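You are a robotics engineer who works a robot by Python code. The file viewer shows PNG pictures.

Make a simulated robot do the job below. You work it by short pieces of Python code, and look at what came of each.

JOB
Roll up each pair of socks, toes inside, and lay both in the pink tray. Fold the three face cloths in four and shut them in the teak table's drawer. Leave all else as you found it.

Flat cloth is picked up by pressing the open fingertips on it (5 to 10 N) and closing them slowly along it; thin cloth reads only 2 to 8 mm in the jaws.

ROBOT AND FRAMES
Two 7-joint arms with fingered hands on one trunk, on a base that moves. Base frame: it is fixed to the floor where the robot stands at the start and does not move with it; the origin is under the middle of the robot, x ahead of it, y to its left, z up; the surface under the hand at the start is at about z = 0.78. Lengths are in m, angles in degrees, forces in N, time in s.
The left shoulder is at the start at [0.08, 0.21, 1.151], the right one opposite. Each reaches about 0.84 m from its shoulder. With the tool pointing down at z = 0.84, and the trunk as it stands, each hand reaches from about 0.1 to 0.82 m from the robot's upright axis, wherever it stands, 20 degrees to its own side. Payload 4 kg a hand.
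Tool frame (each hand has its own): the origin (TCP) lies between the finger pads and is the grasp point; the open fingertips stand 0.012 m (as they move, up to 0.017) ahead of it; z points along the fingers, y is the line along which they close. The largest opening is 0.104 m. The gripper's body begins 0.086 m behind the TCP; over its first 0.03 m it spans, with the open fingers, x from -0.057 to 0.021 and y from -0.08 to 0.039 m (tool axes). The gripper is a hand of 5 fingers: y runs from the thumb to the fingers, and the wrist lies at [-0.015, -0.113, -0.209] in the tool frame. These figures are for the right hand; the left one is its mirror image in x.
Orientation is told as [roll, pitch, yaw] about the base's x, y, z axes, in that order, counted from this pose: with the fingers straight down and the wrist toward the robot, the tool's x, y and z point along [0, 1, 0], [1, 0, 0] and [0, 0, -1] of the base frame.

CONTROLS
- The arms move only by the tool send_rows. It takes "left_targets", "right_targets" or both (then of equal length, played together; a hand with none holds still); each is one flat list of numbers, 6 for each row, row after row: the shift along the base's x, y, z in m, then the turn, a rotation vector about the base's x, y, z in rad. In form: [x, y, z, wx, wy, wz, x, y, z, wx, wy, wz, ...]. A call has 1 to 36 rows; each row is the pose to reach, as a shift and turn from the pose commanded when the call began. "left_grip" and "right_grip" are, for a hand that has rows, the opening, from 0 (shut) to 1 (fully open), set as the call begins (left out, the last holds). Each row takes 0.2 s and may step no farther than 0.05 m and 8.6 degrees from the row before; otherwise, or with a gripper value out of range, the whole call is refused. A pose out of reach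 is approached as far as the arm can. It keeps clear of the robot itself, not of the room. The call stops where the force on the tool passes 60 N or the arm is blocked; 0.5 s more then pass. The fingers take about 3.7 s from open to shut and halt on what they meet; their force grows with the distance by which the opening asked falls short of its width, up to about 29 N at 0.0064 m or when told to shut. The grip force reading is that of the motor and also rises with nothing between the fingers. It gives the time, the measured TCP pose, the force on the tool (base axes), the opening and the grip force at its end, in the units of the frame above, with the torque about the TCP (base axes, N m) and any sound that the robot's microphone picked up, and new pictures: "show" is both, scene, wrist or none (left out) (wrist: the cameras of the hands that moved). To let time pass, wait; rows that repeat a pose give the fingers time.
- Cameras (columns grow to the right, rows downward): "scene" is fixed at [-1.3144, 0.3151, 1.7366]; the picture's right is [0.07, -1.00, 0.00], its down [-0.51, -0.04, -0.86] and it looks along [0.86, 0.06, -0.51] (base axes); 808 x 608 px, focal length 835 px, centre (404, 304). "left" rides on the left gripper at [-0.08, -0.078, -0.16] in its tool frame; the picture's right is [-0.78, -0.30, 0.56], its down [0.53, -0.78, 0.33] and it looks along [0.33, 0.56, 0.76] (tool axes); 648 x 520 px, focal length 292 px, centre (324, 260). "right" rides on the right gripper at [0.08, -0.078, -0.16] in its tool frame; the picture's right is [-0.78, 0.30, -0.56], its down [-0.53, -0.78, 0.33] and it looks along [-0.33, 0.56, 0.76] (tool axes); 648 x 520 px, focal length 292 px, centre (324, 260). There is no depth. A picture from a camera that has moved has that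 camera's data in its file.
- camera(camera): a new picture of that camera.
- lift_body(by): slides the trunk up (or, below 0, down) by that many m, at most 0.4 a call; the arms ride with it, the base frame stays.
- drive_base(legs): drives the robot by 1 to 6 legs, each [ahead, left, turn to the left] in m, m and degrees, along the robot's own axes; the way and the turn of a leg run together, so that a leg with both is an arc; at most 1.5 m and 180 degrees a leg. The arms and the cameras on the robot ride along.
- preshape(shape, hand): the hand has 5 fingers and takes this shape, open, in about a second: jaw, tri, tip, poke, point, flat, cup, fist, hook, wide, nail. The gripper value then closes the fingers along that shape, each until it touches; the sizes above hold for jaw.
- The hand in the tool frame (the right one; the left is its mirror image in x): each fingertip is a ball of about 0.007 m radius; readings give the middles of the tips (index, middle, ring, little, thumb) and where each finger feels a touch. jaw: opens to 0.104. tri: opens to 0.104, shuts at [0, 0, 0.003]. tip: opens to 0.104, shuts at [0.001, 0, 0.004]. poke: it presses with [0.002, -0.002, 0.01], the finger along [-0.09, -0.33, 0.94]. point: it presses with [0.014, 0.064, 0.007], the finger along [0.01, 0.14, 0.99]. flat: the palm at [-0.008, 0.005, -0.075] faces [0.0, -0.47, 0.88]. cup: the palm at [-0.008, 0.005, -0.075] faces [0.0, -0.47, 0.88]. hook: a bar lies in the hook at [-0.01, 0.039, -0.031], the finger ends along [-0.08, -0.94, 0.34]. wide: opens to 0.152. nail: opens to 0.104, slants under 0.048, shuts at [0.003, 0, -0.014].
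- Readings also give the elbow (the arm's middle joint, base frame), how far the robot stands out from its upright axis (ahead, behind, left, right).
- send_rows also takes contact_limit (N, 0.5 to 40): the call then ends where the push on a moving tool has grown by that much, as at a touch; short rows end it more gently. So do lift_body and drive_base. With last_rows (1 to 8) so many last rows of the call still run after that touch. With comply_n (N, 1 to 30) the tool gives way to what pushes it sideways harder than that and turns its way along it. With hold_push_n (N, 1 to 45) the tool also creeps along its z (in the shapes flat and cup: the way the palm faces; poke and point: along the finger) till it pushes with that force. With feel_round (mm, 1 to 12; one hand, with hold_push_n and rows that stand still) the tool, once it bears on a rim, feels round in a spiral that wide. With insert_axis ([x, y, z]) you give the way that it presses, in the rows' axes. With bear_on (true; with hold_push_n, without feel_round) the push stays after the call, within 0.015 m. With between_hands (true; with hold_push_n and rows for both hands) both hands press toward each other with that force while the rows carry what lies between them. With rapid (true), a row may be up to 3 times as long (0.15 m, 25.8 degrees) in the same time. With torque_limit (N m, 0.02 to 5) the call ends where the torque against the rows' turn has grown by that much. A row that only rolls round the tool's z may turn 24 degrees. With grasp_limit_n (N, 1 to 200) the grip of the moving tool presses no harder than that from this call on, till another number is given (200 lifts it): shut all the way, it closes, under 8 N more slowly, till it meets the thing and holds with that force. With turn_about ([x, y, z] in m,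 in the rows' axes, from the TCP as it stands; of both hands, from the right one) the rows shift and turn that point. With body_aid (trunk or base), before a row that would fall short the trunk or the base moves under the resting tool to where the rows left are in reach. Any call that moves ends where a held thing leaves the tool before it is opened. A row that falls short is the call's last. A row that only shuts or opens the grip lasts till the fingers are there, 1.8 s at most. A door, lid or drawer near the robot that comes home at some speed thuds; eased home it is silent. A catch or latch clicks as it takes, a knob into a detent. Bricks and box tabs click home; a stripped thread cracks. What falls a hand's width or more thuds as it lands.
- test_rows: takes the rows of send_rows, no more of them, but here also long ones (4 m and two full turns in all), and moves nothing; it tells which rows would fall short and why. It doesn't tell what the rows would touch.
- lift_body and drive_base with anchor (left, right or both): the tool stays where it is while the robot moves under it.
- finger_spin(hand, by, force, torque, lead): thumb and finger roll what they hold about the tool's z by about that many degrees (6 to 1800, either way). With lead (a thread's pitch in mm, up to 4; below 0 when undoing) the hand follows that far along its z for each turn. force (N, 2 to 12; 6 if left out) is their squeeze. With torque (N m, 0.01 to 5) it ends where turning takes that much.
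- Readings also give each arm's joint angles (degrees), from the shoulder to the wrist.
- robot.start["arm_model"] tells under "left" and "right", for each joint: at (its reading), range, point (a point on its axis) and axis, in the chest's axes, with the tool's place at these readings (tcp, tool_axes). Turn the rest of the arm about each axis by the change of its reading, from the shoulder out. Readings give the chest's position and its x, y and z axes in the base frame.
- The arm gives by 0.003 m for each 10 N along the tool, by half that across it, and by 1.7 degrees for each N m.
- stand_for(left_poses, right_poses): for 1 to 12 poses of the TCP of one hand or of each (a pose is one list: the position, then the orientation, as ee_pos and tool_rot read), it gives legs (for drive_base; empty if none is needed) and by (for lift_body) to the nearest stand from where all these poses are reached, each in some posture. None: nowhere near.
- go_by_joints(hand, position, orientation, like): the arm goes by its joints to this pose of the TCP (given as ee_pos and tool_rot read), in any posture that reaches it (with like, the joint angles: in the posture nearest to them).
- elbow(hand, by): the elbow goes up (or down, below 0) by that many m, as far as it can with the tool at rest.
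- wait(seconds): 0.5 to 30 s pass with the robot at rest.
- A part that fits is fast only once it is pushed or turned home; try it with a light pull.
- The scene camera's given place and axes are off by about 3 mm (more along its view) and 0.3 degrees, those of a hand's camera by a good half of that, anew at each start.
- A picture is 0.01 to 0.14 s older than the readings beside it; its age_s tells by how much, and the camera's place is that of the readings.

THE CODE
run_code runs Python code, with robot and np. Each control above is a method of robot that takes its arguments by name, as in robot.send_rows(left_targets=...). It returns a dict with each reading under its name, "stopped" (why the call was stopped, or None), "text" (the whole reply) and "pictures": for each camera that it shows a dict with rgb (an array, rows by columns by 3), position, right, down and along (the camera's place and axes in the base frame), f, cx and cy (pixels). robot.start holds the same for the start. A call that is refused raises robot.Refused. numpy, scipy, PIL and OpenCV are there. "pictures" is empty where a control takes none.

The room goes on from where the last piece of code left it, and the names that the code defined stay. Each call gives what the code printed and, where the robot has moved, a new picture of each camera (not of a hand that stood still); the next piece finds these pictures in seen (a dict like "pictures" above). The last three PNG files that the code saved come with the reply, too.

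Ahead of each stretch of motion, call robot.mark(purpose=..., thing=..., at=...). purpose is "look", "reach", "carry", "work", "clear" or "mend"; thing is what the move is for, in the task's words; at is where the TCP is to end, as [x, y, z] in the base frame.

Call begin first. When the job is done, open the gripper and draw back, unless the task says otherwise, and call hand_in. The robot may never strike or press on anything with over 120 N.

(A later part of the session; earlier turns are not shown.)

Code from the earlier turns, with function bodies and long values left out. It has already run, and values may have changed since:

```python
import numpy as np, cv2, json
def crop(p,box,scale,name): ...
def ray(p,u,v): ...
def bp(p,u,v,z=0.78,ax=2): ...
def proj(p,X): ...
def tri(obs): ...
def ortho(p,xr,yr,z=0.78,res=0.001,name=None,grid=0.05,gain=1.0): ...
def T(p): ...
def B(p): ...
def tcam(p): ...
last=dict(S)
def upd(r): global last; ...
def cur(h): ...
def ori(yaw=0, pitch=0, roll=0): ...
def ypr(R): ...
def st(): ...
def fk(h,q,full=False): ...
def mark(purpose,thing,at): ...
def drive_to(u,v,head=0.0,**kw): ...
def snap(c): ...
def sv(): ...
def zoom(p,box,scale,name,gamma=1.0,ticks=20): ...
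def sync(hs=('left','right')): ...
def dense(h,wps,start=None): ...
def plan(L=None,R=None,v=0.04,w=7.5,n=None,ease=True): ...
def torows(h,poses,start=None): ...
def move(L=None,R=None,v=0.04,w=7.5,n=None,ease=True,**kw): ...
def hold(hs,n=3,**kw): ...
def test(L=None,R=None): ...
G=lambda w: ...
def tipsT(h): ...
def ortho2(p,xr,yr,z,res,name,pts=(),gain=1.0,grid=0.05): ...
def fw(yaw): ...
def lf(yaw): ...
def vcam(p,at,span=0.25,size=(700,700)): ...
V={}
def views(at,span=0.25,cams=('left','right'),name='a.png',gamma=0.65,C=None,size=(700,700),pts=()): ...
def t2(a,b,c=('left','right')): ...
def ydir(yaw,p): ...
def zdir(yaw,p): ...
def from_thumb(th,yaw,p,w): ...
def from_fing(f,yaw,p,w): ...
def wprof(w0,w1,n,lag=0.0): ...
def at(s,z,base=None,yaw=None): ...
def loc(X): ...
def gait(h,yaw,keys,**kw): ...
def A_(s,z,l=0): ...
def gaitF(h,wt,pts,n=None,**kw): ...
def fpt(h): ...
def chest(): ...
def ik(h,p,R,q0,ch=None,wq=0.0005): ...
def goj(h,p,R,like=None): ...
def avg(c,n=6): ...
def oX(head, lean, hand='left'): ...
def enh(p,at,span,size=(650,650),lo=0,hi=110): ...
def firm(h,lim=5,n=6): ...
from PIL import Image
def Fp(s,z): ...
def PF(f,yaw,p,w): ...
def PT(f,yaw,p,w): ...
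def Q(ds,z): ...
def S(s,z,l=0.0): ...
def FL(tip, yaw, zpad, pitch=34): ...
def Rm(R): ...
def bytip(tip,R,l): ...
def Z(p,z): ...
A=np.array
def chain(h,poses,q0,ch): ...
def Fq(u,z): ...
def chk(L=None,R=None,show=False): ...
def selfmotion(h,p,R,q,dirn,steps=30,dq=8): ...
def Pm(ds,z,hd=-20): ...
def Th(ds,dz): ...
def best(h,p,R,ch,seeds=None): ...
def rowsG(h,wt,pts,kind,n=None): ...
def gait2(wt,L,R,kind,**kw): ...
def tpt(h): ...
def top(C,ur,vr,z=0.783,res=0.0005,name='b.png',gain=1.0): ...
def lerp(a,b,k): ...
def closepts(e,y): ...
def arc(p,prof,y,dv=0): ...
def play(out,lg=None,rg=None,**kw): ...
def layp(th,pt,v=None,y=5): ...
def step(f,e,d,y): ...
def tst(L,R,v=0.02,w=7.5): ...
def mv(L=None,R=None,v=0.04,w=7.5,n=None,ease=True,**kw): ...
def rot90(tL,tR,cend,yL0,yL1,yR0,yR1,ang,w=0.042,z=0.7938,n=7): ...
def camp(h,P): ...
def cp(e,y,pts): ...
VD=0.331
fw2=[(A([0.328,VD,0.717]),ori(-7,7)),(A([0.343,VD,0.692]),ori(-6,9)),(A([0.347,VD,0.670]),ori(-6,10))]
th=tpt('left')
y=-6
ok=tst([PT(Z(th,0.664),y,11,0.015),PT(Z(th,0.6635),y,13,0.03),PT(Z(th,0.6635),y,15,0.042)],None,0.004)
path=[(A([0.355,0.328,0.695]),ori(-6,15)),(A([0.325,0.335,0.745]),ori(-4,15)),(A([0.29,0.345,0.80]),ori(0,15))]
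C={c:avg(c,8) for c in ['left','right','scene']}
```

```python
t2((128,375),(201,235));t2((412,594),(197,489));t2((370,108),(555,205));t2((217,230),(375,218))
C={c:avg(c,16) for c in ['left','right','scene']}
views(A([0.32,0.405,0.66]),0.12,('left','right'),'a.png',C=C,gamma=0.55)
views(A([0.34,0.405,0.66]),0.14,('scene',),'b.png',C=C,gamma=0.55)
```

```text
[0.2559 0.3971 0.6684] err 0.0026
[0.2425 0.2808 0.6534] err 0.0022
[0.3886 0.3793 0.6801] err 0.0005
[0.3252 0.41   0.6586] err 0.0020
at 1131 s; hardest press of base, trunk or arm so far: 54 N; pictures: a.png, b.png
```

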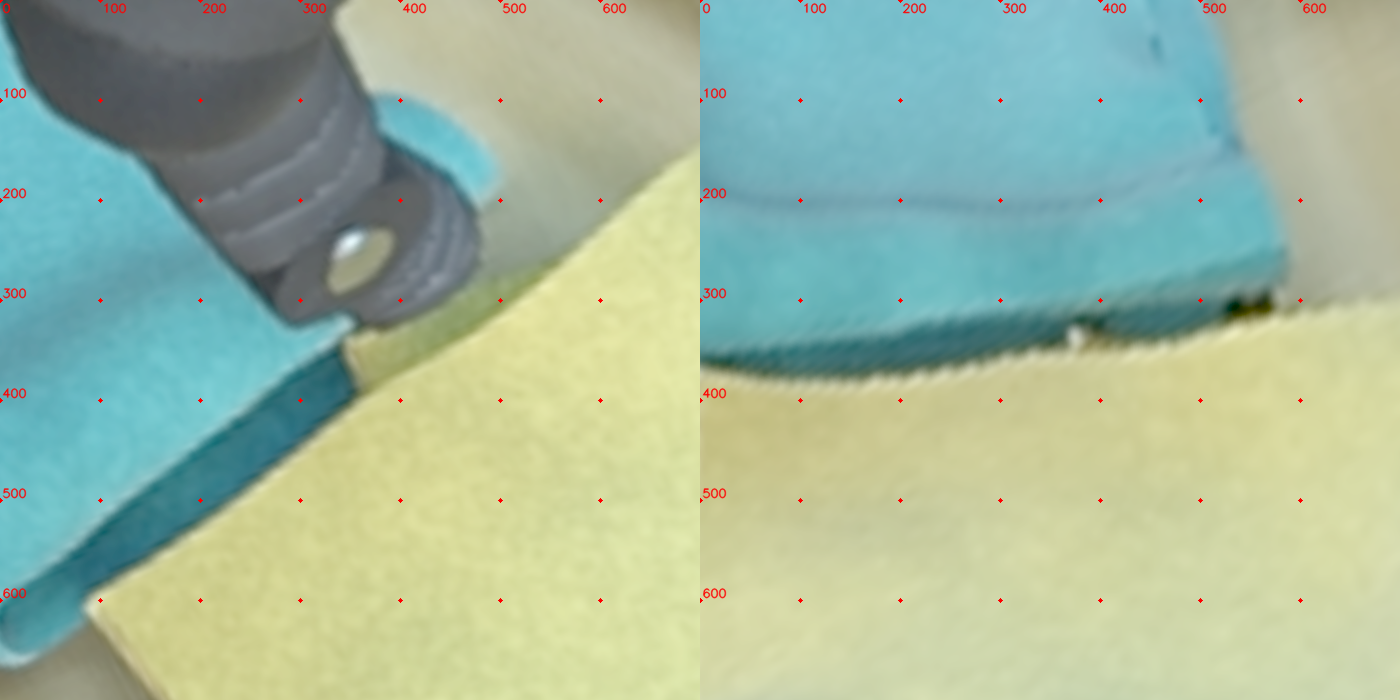

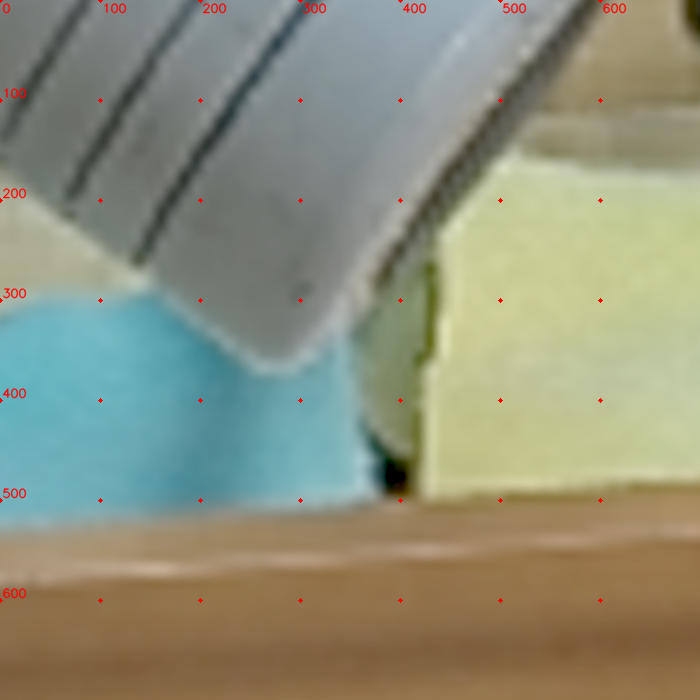

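```python
VD=0.335
def tl(L,R=None,v=0.04):
    o=plan(L,R,v,8);N=len(list(o.values())[0]);idx=np.unique(np.linspace(0,N-1,min(N,36)).round().astype(int))
    t=robot.test_rows(**{h+'_targets':torows(h,[o[h][i] for i in idx]) for h in o})['text'];print(N,t.split('\nclock')[0][:500])
    return [o['left'][i][0].round(3) for i in idx] if 'left' in o else None
grab=[(A([0.365,VD,0.675]),ori(-6,12)),(A([0.345,VD,0.662]),ori(-6,-8)),(A([0.33,VD,0.667]),ori(-6,0))]
for pb in (0,-15,-25):
    up=[(A([0.30,VD,0.75]),ori(-6,-5)),(A([0.22,VD,0.86]),ori(-6,pb)),(A([0.11,VD,0.87]),ori(-6,pb)),(A([0.10,VD,0.84]),ori(-6,pb))]
    dn=[(A([0.16,VD,0.815]),ori(-6,pb)),(A([0.21,VD,0.78]),ori(-6,pb*0.8)),(A([0.24,VD,0.72]),ori(-6,pb*0.5)),(A([0.28,VD,0.69]),ori(-6,0)),(A([0.345,VD,0.67]),ori(-6,10))]
    print(pb);tl(grab+up+dn)
```

```text
0
30 every row is in reach
left fingertips at the last pose, as now bent (base frame): [[0.294, 0.398, 0.671], [0.292, 0.415, 0.671], [0.29, 0.432, 0.675], [0.288, 0.446, 0.687], [0.237, 0.398, 0.662]]
-15
30 every row is in reach
left fingertips at the last pose, as now bent (base frame): [[0.294, 0.398, 0.671], [0.292, 0.415, 0.671], [0.29, 0.432, 0.675], [0.288, 0.446, 0.687], [0.237, 0.398, 0.662]]
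-25
31 every row is in reach
left fingertips at the last pose, as now bent (base frame): [[0.294, 0.398, 0.671], [0.292, 0.415, 0.671], [0.29, 0.432, 0.675], [0.288, 0.446, 0.687], [0.237, 0.398, 0.662]]
at 1131 s; hardest press of base, trunk or arm so far: 54 N; pictures: scene
```

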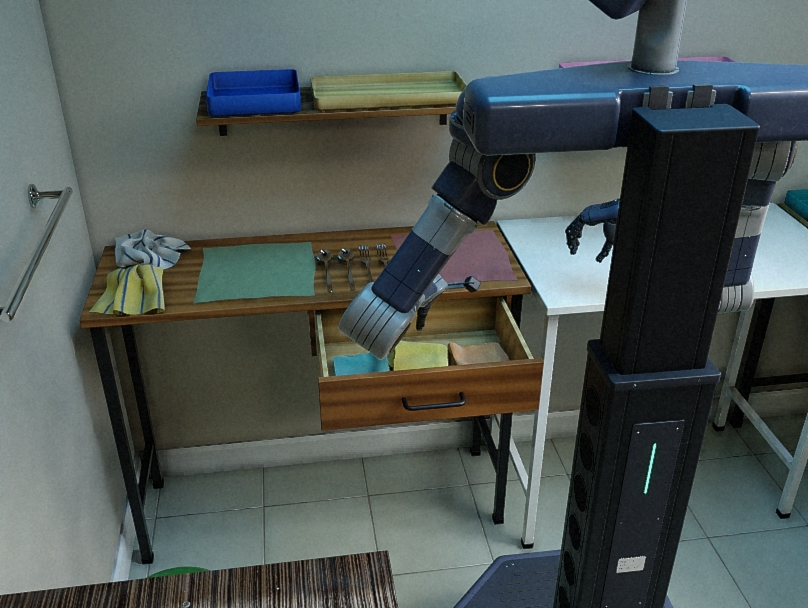

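```python
y=-8;w=0.046;vv=0.328
app=[(A([0.335,0.330,0.735]),ori(-5,14)),(A([0.361,0.325,0.694]),ori(y,13)),PT(A([0.342,vv,0.6635]),y,12,w)]
drag=[PT(A([0.331,vv,0.6625]),y,3,w),PT(A([0.320,vv,0.6625]),y,-6,w),PT(A([0.310,vv,0.6625]),y,-12,w)]
tst(app+drag,None,0.02)
mark('mend','yellow face cloth',drag[-1][0])
mv(L=app,v=0.022,lg=G(w))
st()
mv(L=drag,v=0.008,w=5)
st()
C={c:avg(c,6) for c in ['left','right','scene']}
views(A([0.31,0.34,0.66]),0.25,('left','right'),'a.png',C=C)
print(tpt('left'),fpt('left'),last['left_fingertips'])
```

```text
Traceback (most recent call last):
  File "code380", line 2, in <module>
    app=[(A([0.335,0.330,0.735]),ori(-5,14)),(A([0.361,0.325,0.694]),ori(y,13)),PT(A([0.342,vv,0.6635]),y,12,w)]
                                                                                ~~^^^^^^^^^^^^^^^^^^^^^^^^^^^^^
  File "code90", line 2, in PT
    def PT(f,yaw,p,w): return (from_thumb(f,yaw,p,w),ori(yaw,p))
                               ~~~~~~~~~~^^^^^^^^^^^
  File "code25", line 2, in from_thumb
    def from_thumb(th,yaw,p,w): return np.array(th)+(w/2+0.0075)*ydir(yaw,p)-0.003*zdir(yaw,p)
                                                                 ~~~~^^^^^^^
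  File "code21", line 4, in ydir
    def ydir(yaw,p): return np.cos(np.radians(p))*fw(yaw)+np.sin(np.radians(p))*up
                                                          ~~~~~~~~~~~~~~~~~~~~~^~~
TypeError: can't multiply sequence by non-int of type 'numpy.float64'
at 1131 s; hardest press of base, trunk or arm so far: 54 N; pictures: none, as the robot has not moved
```

```python
up=A([0,0,1.0])
print(ydir(0,10),zdir(0,10),fw(10))
y=-8;w=0.046;vv=0.328
app=[(A([0.335,0.330,0.735]),ori(-5,14)),(A([0.361,0.325,0.694]),ori(y,13)),PT(A([0.342,vv,0.6635]),y,12,w)]
drg=[PT(A([0.331,vv,0.6625]),y,3,w),PT(A([0.320,vv,0.6625]),y,-6,w),PT(A([0.310,vv,0.6625]),y,-12,w)]
print([p[0] for p in app+drg])
assert tst(app+drg,None,0.02)
mark('mend','yellow face cloth',drg[-1][0])
mv(L=app,v=0.022,lg=G(w))
st()
mv(L=drg,v=0.008,w=5)
st()
C={c:avg(c,6) for c in ['left','right','scene']}
views(A([0.31,0.34,0.66]),0.25,('left','right'),'a.png',C=C)
print(tpt('left'),fpt('left'),last['left_fingertips'])
```

```text
[0.9848 0.     0.1736] [ 0.1736  0.     -0.9848] [0.9848 0.1736 0.    ]
[array([0.335, 0.33 , 0.735]), array([0.361, 0.325, 0.694]), array([0.3709, 0.3239, 0.6728]), array([0.361 , 0.3238, 0.6671]), array([0.3503, 0.3237, 0.6623]), array([0.3402, 0.3238, 0.6591])]
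15 every row is in reach
t 1135.5 stopped None base [-0.1383  0.075 ] 12.1 chest z 1.2812
left [0.3703 0.3232 0.6734] [-8.1 12.   0. ] F [-0.8 -1.4  0.9] w 0.0454 gf 0.0 jaw q [-21.0, 7.3, 44.0, 55.9, 48.4, -25.6, -70.3] elb [-0.039  0.267  0.982]
right [ 0.3532 -0.0408  0.8903] [60.2 10.  -0.1] F [-0.3  2.1  0.9] w 0.0407 gf 0.0 jaw q [22.3, 17.0, -19.4, 87.4, 47.1, -80.3, -61.7] elb [ 0.003 -0.164  0.989]
  > left_touch: [[-0.0097, 0.0329, 0.0125], -, -, -, -] | hardest press of base, trunk or arm so far: 54 N | stops so far: 1
t 1137.1 stopped None base [-0.1383  0.075 ] 12.1 chest z 1.2812
left [0.3415 0.3225 0.6611] [ -8.  -11.6  -0.1] F [ 2.8 -0.5  3.9] w 0.0475 gf 0.0 jaw q [-19.9, 16.6, 46.0, 54.6, 3.4, -45.1, -36.6] elb [0.008 0.25  0.99 ]
right [ 0.3533 -0.041   0.8901] [60.2 10.1 -0.1] F [-0.3  2.1  0.7] w 0.0407 gf 0.1 jaw q [22.3, 16.9, -19.4, 87.4, 47.1, -80.3, -61.7] elb [ 0.003 -0.164  0.989]
[0.3093 0.3281 0.6627] [0.3696 0.3196 0.6487] [[-0.0061, 0.0305, 0.0044], [0.0119, 0.0298, 0.0036], [0.0281, 0.0298, -0.0004], [0.0416, 0.0321, -0.0122], [-0.0011, -0.0332, 0.0033]]
at 1137 s; hardest press of base, trunk or arm so far: 54 N; pictures: scene, left, a.png
```

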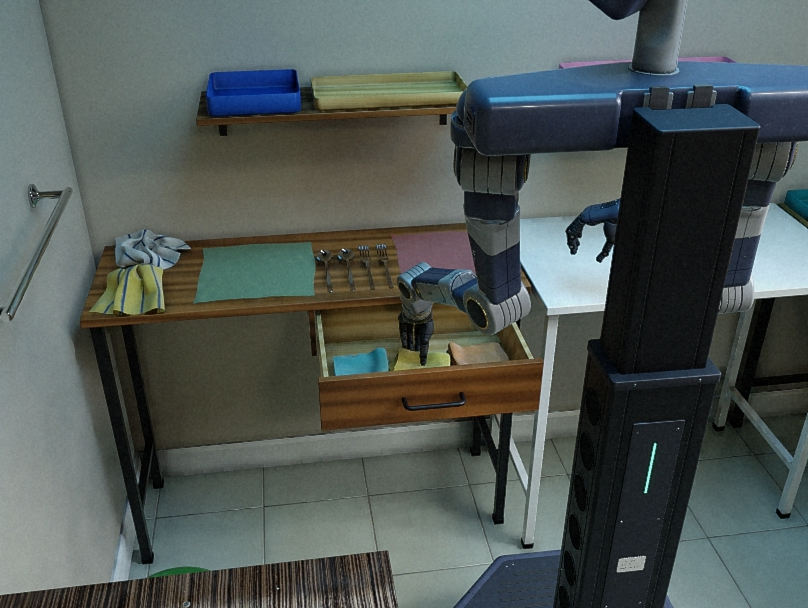

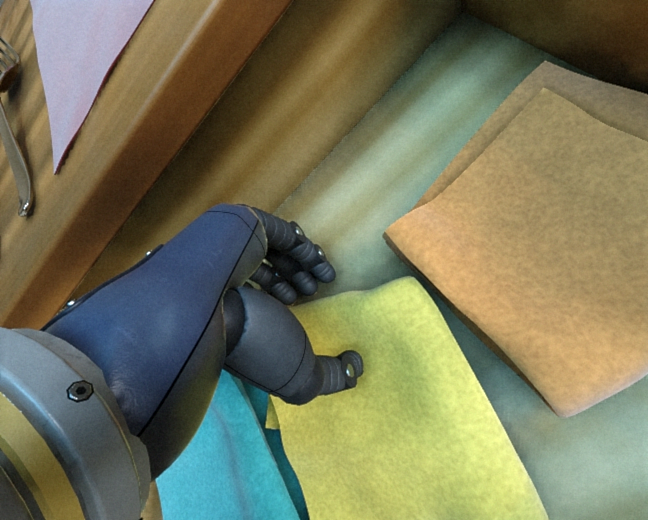

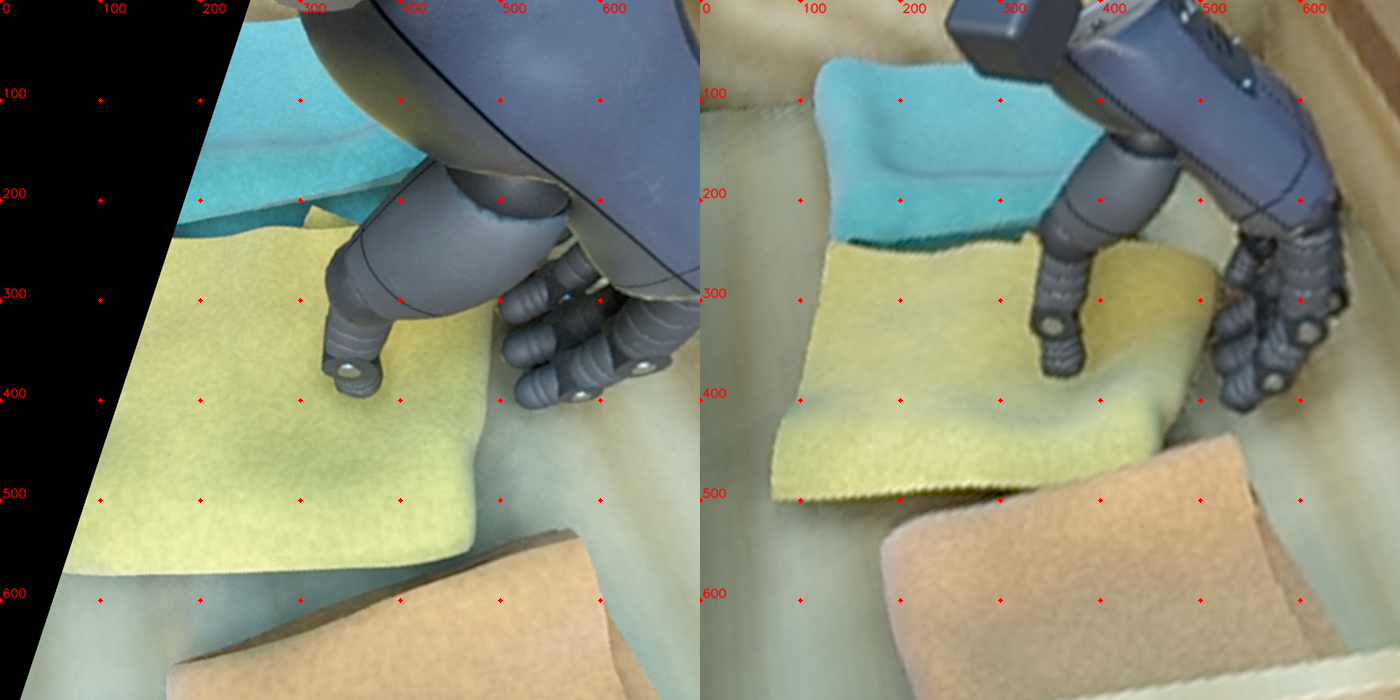

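```python
th=A([0.310,vv,0.6625])
assert tst([PT(th,y,-14.5,0.036),PT(th,y,-17,0.026),PT(th,y,-17,0.015),PT(Z(th,0.663),y,-14,0.003)],None,0.004)
gait('left',y,[(0.0,[(th,-14.5),(th,-17),(th,-17),(Z(th,0.663),-14)])],grasp_limit_n=12)
firm('left')
st()
C={c:avg(c,6) for c in ['left','right','scene']}
views(A([0.30,0.34,0.66]),0.22,('left','right'),'a.png',C=C)
views(A([0.30,0.34,0.67]),0.25,('scene',),'b.png',C=C)
```

```text
8 every row is in reach
left grip 6.1 0.0 [[-0.0063, 0.0063, 0.005], [0.0109, 0.0049, 0.0047], [0.028, 0.0017, 0.0003], [0.0418, 0.0012, -0.0116], [0.0012, -0.0189, 0.0037]]
t 1139.4 stopped None base [-0.1383  0.075 ] 12.1 chest z 1.2812
left [0.3181 0.3256 0.6646] [ -8.2 -14.1   0. ] F [ 2.  -3.7  0. ] w 0.0 gf 6.1 jaw q [-22.2, 13.0, 45.5, 59.4, 3.6, -48.8, -33.8] elb [-0.012  0.254  0.986]
right [ 0.3533 -0.0408  0.8901] [60.2 10.  -0.1] F [-0.3  2.1  0.7] w 0.0407 gf 0.0 jaw q [22.3, 17.0, -19.4, 87.4, 47.1, -80.3, -61.7] elb [ 0.003 -0.164  0.989]
at 1140 s; hardest press of base, trunk or arm so far: 54 N; pictures: scene, left, a.png, b.png
```

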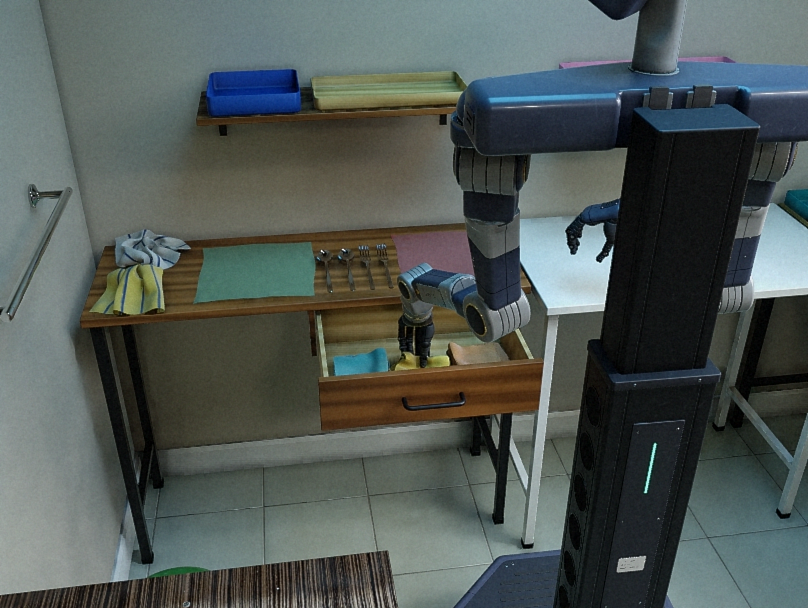

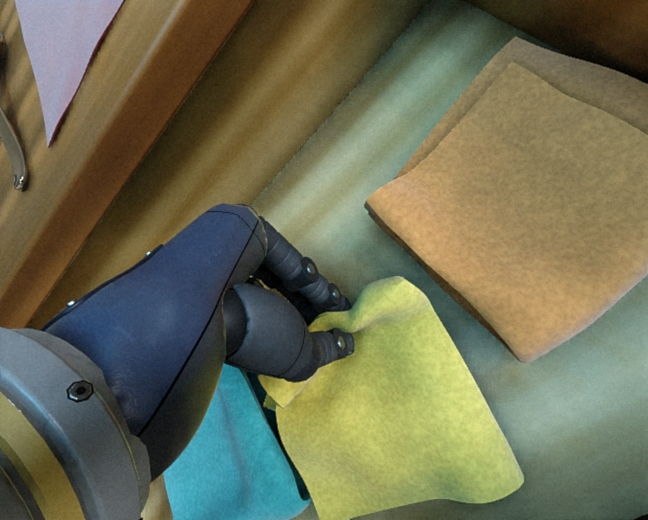

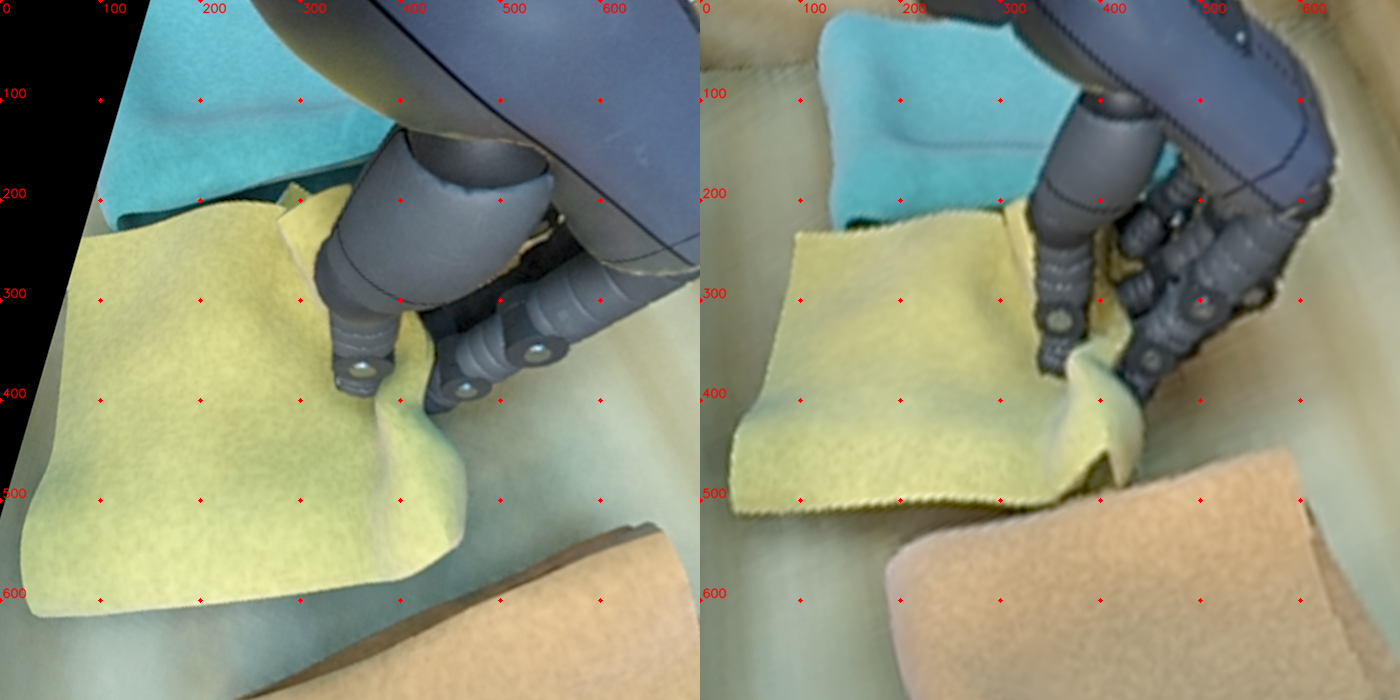

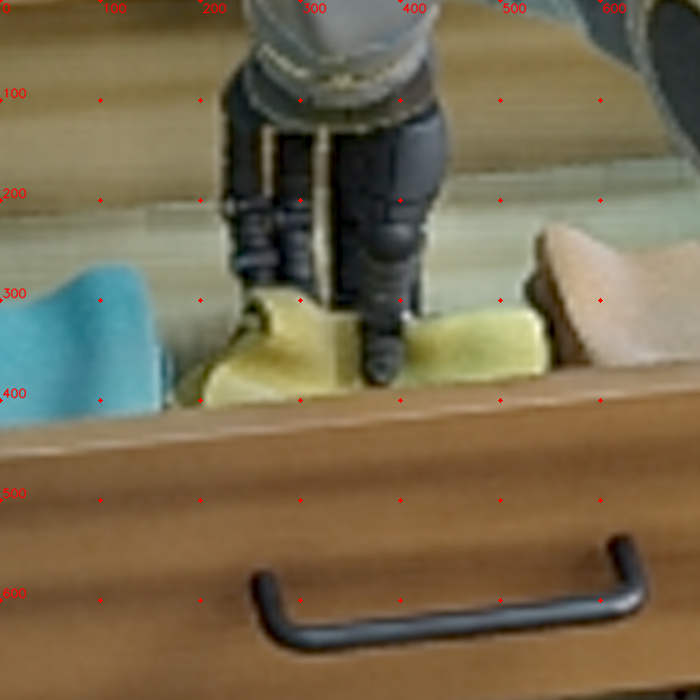

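```python
VD=0.330
lift=[(A([0.305,0.327,0.70]),ori(y,-12)),(A([0.27,VD,0.77]),ori(y,-8)),(A([0.225,VD,0.845]),ori(y,-8))]
over=[(A([0.17,VD,0.885]),ori(y,-12)),(A([0.11,VD,0.88]),ori(y,-15)),(A([0.095,VD,0.845]),ori(y,-15))]
dn=[(A([0.16,VD,0.815]),ori(y,-15)),(A([0.21,VD,0.78]),ori(y,-12)),(A([0.24,VD,0.73]),ori(y,-8)),(A([0.27,VD,0.695]),ori(y,-3)),(A([0.31,VD,0.685]),ori(y,3)),(A([0.34,VD,0.67]),ori(y,10))]
tl(lift+over+dn)
firm('left',10,4)
mark('mend','yellow face cloth',lift[-1][0])
mv(L=lift,v=0.022)
st();print(last['left_fingertips'])
C={c:avg(c,6) for c in ['left','right','scene']}
views(A([0.225,0.33,0.78]),0.28,('left','right'),'a.png',C=C)
views(A([0.225,0.33,0.78]),0.3,('scene',),'b.png',C=C)
```

```text
22 every row is in reach
left fingertips at the last pose, as now bent (base frame): [[0.265, 0.388, 0.667], [0.263, 0.406, 0.666], [0.258, 0.423, 0.67], [0.258, 0.437, 0.682], [0.244, 0.395, 0.663]]
left grip 12.4 0.0 [[-0.0068, 0.0021, 0.0041], [0.0113, 0.0017, 0.0051], [0.0286, -0.0007, -0.0002], [0.0418, 0.0012, -0.0116], [0.0011, -0.0177, 0.0033]]
t 1144.5 stopped None base [-0.1383  0.075 ] 12.1 chest z 1.2823
left [0.225  0.3295 0.8455] [-8.1 -8.   0. ] F [ 1.1 -2.7 -1.8] w 0.0 gf 11.8 jaw q [-31.2, -16.9, 40.4, 112.8, 17.9, -71.3, -14.3] elb [-0.148  0.331  1.   ]
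right [ 0.3534 -0.0406  0.8901] [60.2 10.  -0.1] F [-0.4  2.2  0.2] w 0.0407 gf 0.0 jaw q [22.3, 17.0, -19.4, 87.1, 47.1, -80.1, -61.8] elb [ 0.003 -0.164  0.99 ]
[[-0.0067, 0.0034, 0.0039], [0.0113, 0.0017, 0.0051], [0.0286, -0.0007, -0.0002], [0.0418, 0.0012, -0.0116], [0.0011, -0.0177, 0.0033]]
at 1146 s; hardest press of base, trunk or arm so far: 54 N; pictures: scene, left, a.png, b.png
```

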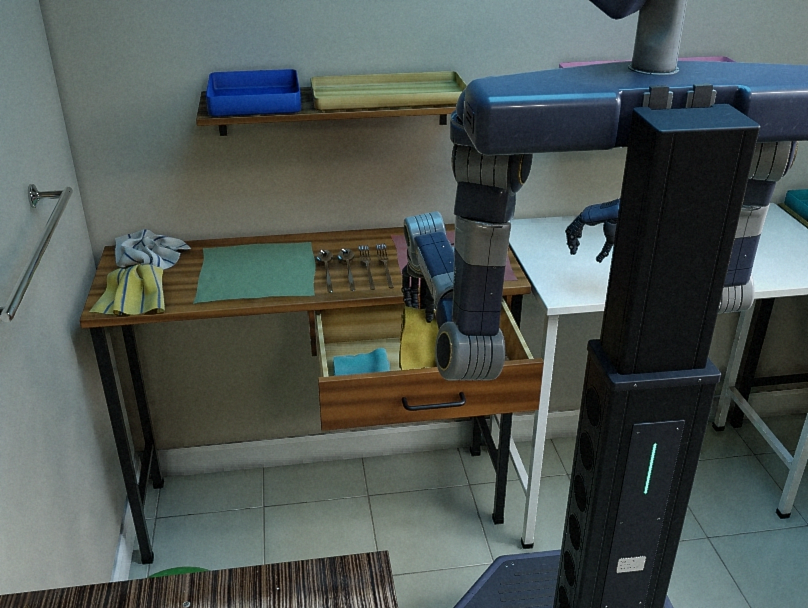

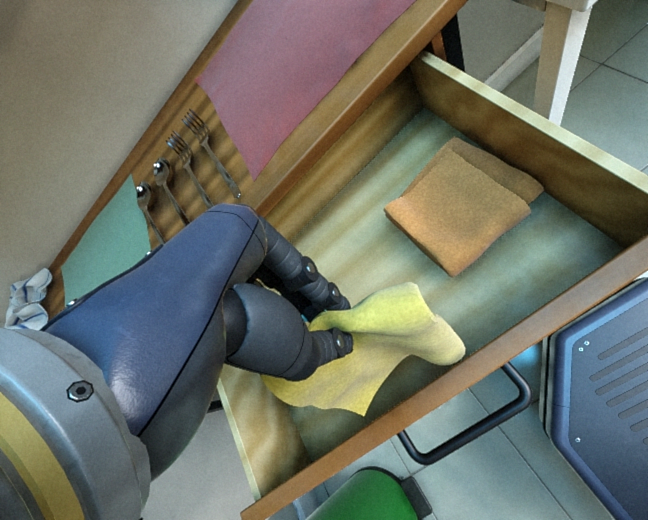

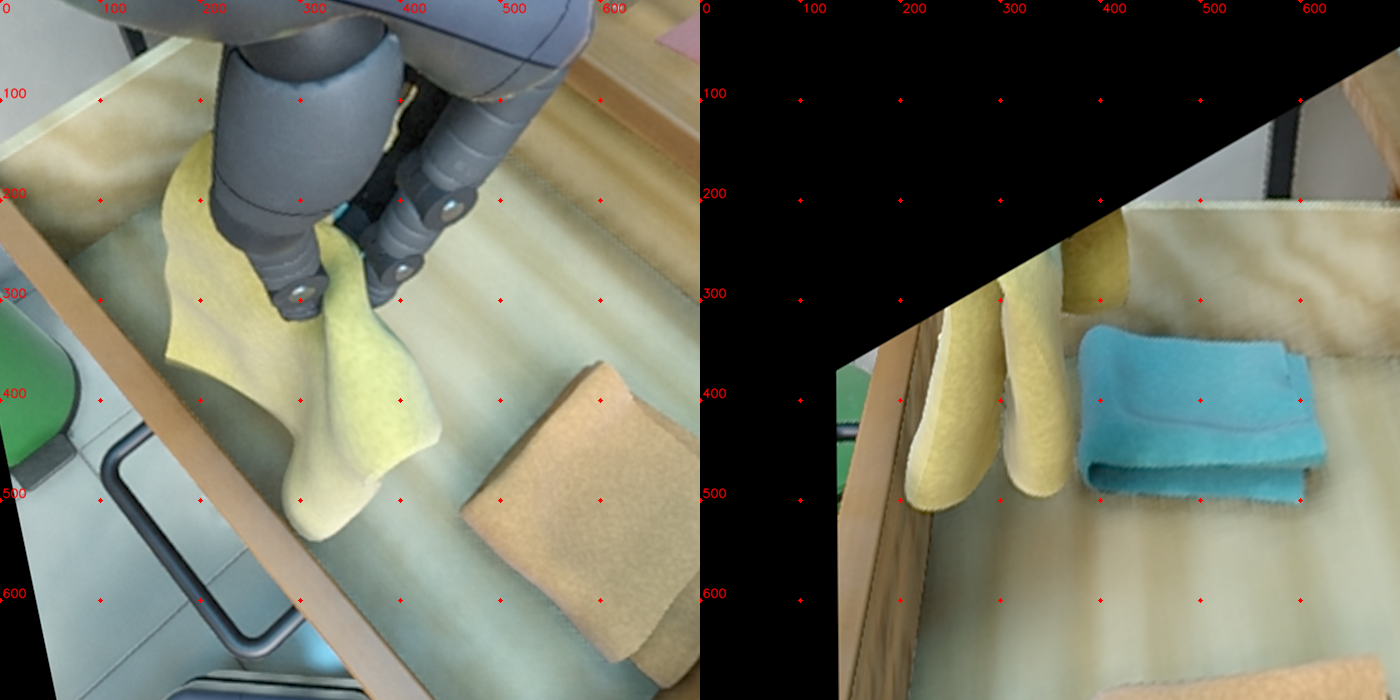

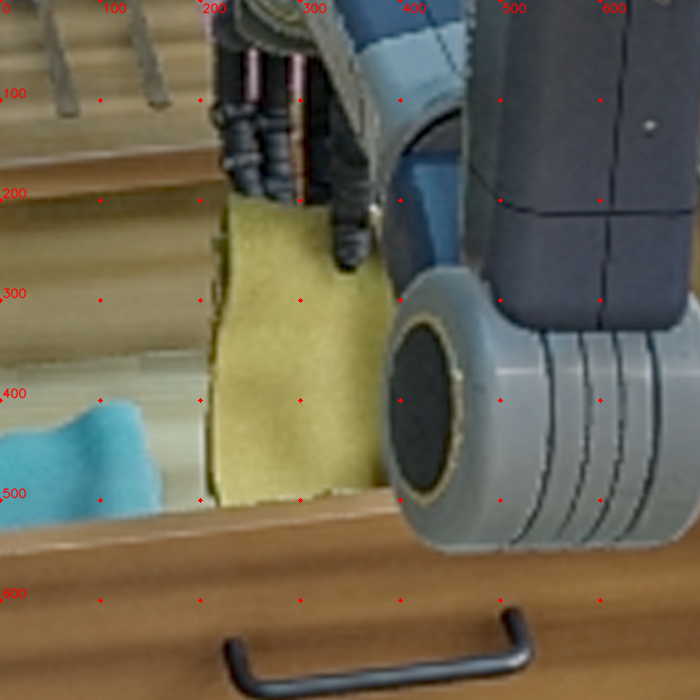

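```python
for z in (0.71,0.72,0.73,0.74,0.75):
    print(z,bp(V['right'],428,308,z),bp(V['right'],362,313,z),bp(V['right'],338,495,z),bp(V['right'],228,510,z),bp(V['left'],166,357,z),bp(V['scene'],222,503,z))
t2((312,540),(222,505))
tl(over+dn)
```

```text
0.71 [0.2644 0.4912 0.71  ] [0.2288 0.485  0.71  ] [0.2199 0.3262 0.71  ] [0.174  0.3152 0.71  ] [0.1701 0.4115 0.71  ] [0.2206 0.3874 0.71  ]
0.72 [0.2635 0.4732 0.72  ] [0.2289 0.4672 0.72  ] [0.2203 0.3133 0.72  ] [0.1758 0.3027 0.72  ] [0.1698 0.4065 0.72  ] [0.2066 0.3893 0.72  ]
0.73 [0.2625 0.4551 0.73  ] [0.229  0.4494 0.73  ] [0.2207 0.3004 0.73  ] [0.1776 0.2901 0.73  ] [0.1695 0.4014 0.73  ] [0.1926 0.3913 0.73  ]
0.74 [0.2615 0.4371 0.74  ] [0.2291 0.4316 0.74  ] [0.2211 0.2875 0.74  ] [0.1794 0.2775 0.74  ] [0.1692 0.3964 0.74  ] [0.1786 0.3933 0.74  ]
0.75 [0.2605 0.4191 0.75  ] [0.2292 0.4138 0.75  ] [0.2215 0.2746 0.75  ] [0.1812 0.2649 0.75  ] [0.169  0.3914 0.75  ] [0.1646 0.3953 0.75  ]
[0.1714 0.2903 0.7316] err 0.0040
16 every row is in reach
left fingertips at the last pose, as now bent (base frame): [[0.266, 0.388, 0.667], [0.263, 0.406, 0.666], [0.258, 0.423, 0.67], [0.258, 0.437, 0.682], [0.244, 0.395, 0.663]]
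at 1146 s; hardest press of base, trunk or arm so far: 54 N; pictures: scene
```

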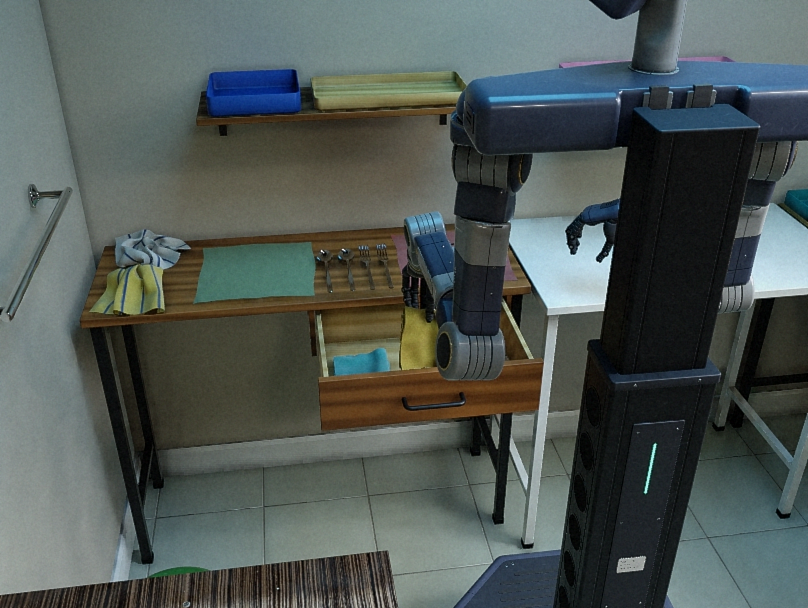

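```python
C={c:avg(c,16) for c in ['left','right','scene']}
views(A([0.235,0.38,0.77]),0.14,('right','scene'),'a.png',C=C,gamma=0.5)
Image.fromarray(C['right']['rgb']).resize((1296,1040),Image.LANCZOS).save('b.png')
import copy
def camat(h,p,R):
    off=A([0.08 if h=='right' else -0.08,-0.078,-0.16]);sg=1 if h=='right' else -1
    d=dict(position=p+R@off,right=R@A([-0.78,0.30*sg,-0.56*sg]),down=R@A([-0.53*sg,-0.78,0.33]),along=R@A([-0.33*sg,0.56,0.76]),f=292,cx=324,cy=260)
    return d
pR,RR=cur('right')
for yaw,pit in ((60,10),(75,20),(80,25),(85,30),(90,25)):
    d=camat('right',pR,ori(yaw,pit));print(yaw,pit,d['position'],[np.round(proj(d,A(q))) for q in ([0.08,0.33,0.86],[0.225,0.33,0.86],[0.1,0.33,0.7],[0.35,0.33,0.66])],np.round(proj(d,pR)))
```

```text
60 10 [ 0.2318 -0.0912  1.0341] [array([-140., -192.]), array([119., -35.]), array([-43.,  46.]), array([191., 151.])] [318. 312.]
75 20 [ 0.243  -0.1436  1.0138] [array([ 66., -35.]), array([201.,  61.]), array([ 65., 104.]), array([223., 204.])] [318. 312.]
80 25 [ 0.2506 -0.163   1.0021] [array([102.,  13.]), array([215.,  94.]), array([ 86., 131.]), array([228., 228.])] [318. 312.]
85 30 [ 0.2609 -0.1807  0.9897] [array([129.,  54.]), array([226., 125.]), array([104., 157.]), array([232., 251.])] [318. 312.]
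90 25 [ 0.2734 -0.179   1.0021] [array([170.,  51.]), array([256., 120.]), array([144., 149.]), array([256., 244.])] [318. 312.]
at 1146 s; hardest press of base, trunk or arm so far: 54 N; pictures: a.png, b.png
```

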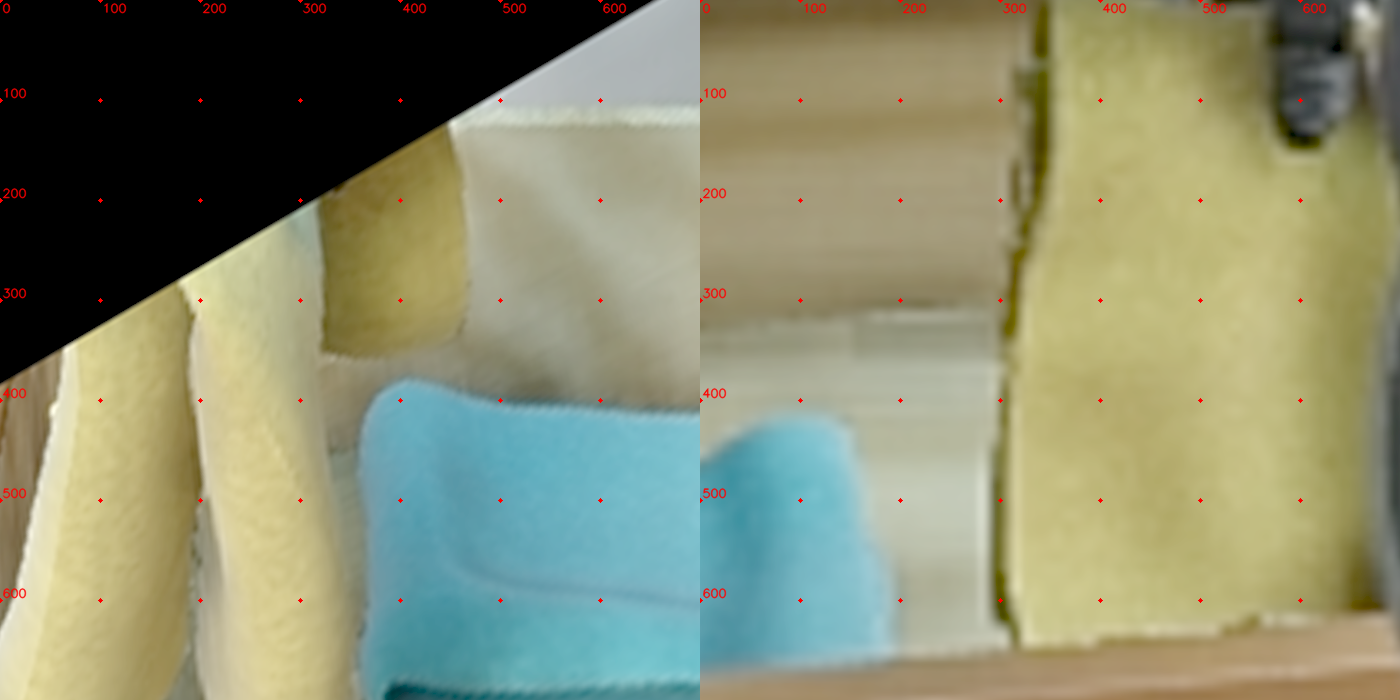

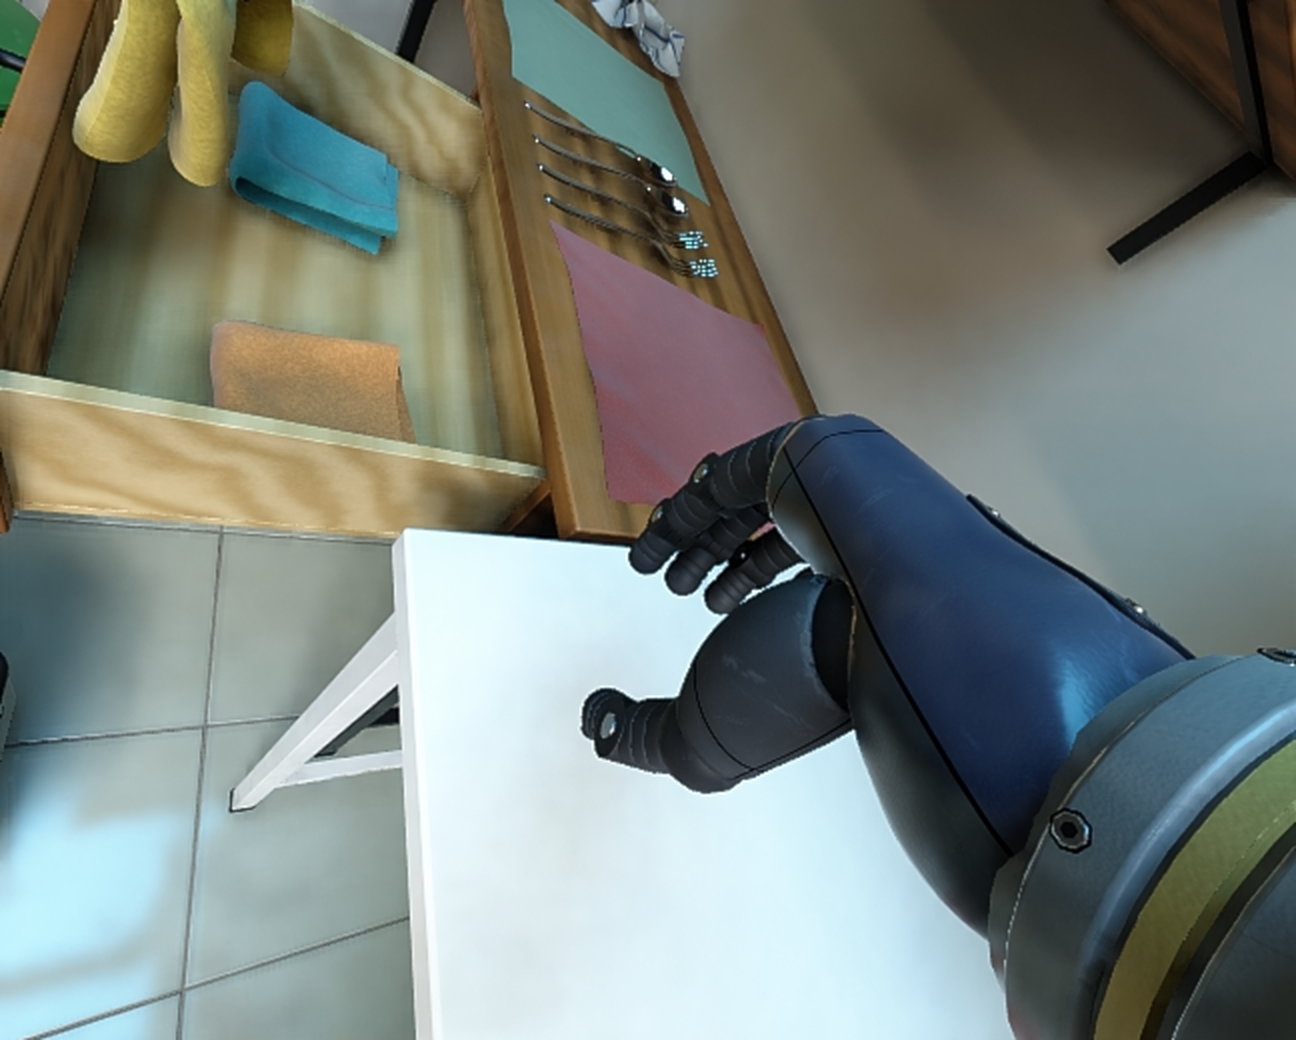

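```python
Rw=[(A([0.385,0.03,0.895]),ori(92,25))]
over=[(A([0.175,VD,0.882]),ori(y,-11)),(A([0.125,VD,0.880]),ori(y,-14)),(A([0.10,VD,0.852]),ori(y,-15))]
tl(over+dn,None);tl(over,Rw)
mark('mend','yellow face cloth',over[-1][0])
mv(L=over,R=Rw,v=0.02,w=5)
st()
C={c:avg(c,10) for c in ['left','right','scene']}
views(A([0.10,0.33,0.79]),0.22,('left','right'),'a.png',C=C,gamma=0.55)
views(A([0.10,0.33,0.79]),0.3,('scene',),'b.png',C=C)
```

```text
15 every row is in reach
left fingertips at the last pose, as now bent (base frame): [[0.266, 0.388, 0.667], [0.263, 0.406, 0.666], [0.258, 0.423, 0.67], [0.258, 0.437, 0.682], [0.244, 0.395, 0.663]]
7 every row is in reach
left fingertips at the last pose, as now bent (base frame): [[0.029, 0.337, 0.848], [0.027, 0.354, 0.847], [0.024, 0.371, 0.853], [0.029, 0.386, 0.863], [0.009, 0.343, 0.853]]
right fingertips at the last pose, as now bent (base frame): [[0.357, 0.137, 0.903], [0.374, 0.141, 0.903], [0.389, 0.143, 0.907], [0.406, 0.143, 0.92], [0.376, 0.088, 0.88]]
t 1148.7 stopped None base [-0.1383  0.075 ] 12.1 chest z 1.2821
left [0.0992 0.3294 0.8523] [ -7.8 -14.8   0.2] F [ 1.5 -1.  -0.5] w 0.0 gf 11.9 jaw q [-22.9, -42.2, 27.9, 127.4, 20.7, -66.6, -6.9] elb [-0.255  0.365  1.072]
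right [0.3849 0.0294 0.8953] [92.  25.2 -0.3] F [-0.8  0.3  0.6] w 0.0407 gf 0.0 jaw q [12.4, 37.5, -18.9, 51.1, 73.6, -88.6, -92.9] elb [ 0.104 -0.175  1.033]
at 1150 s; hardest press of base, trunk or arm so far: 54 N; pictures: scene, right, left, a.png, b.png
```

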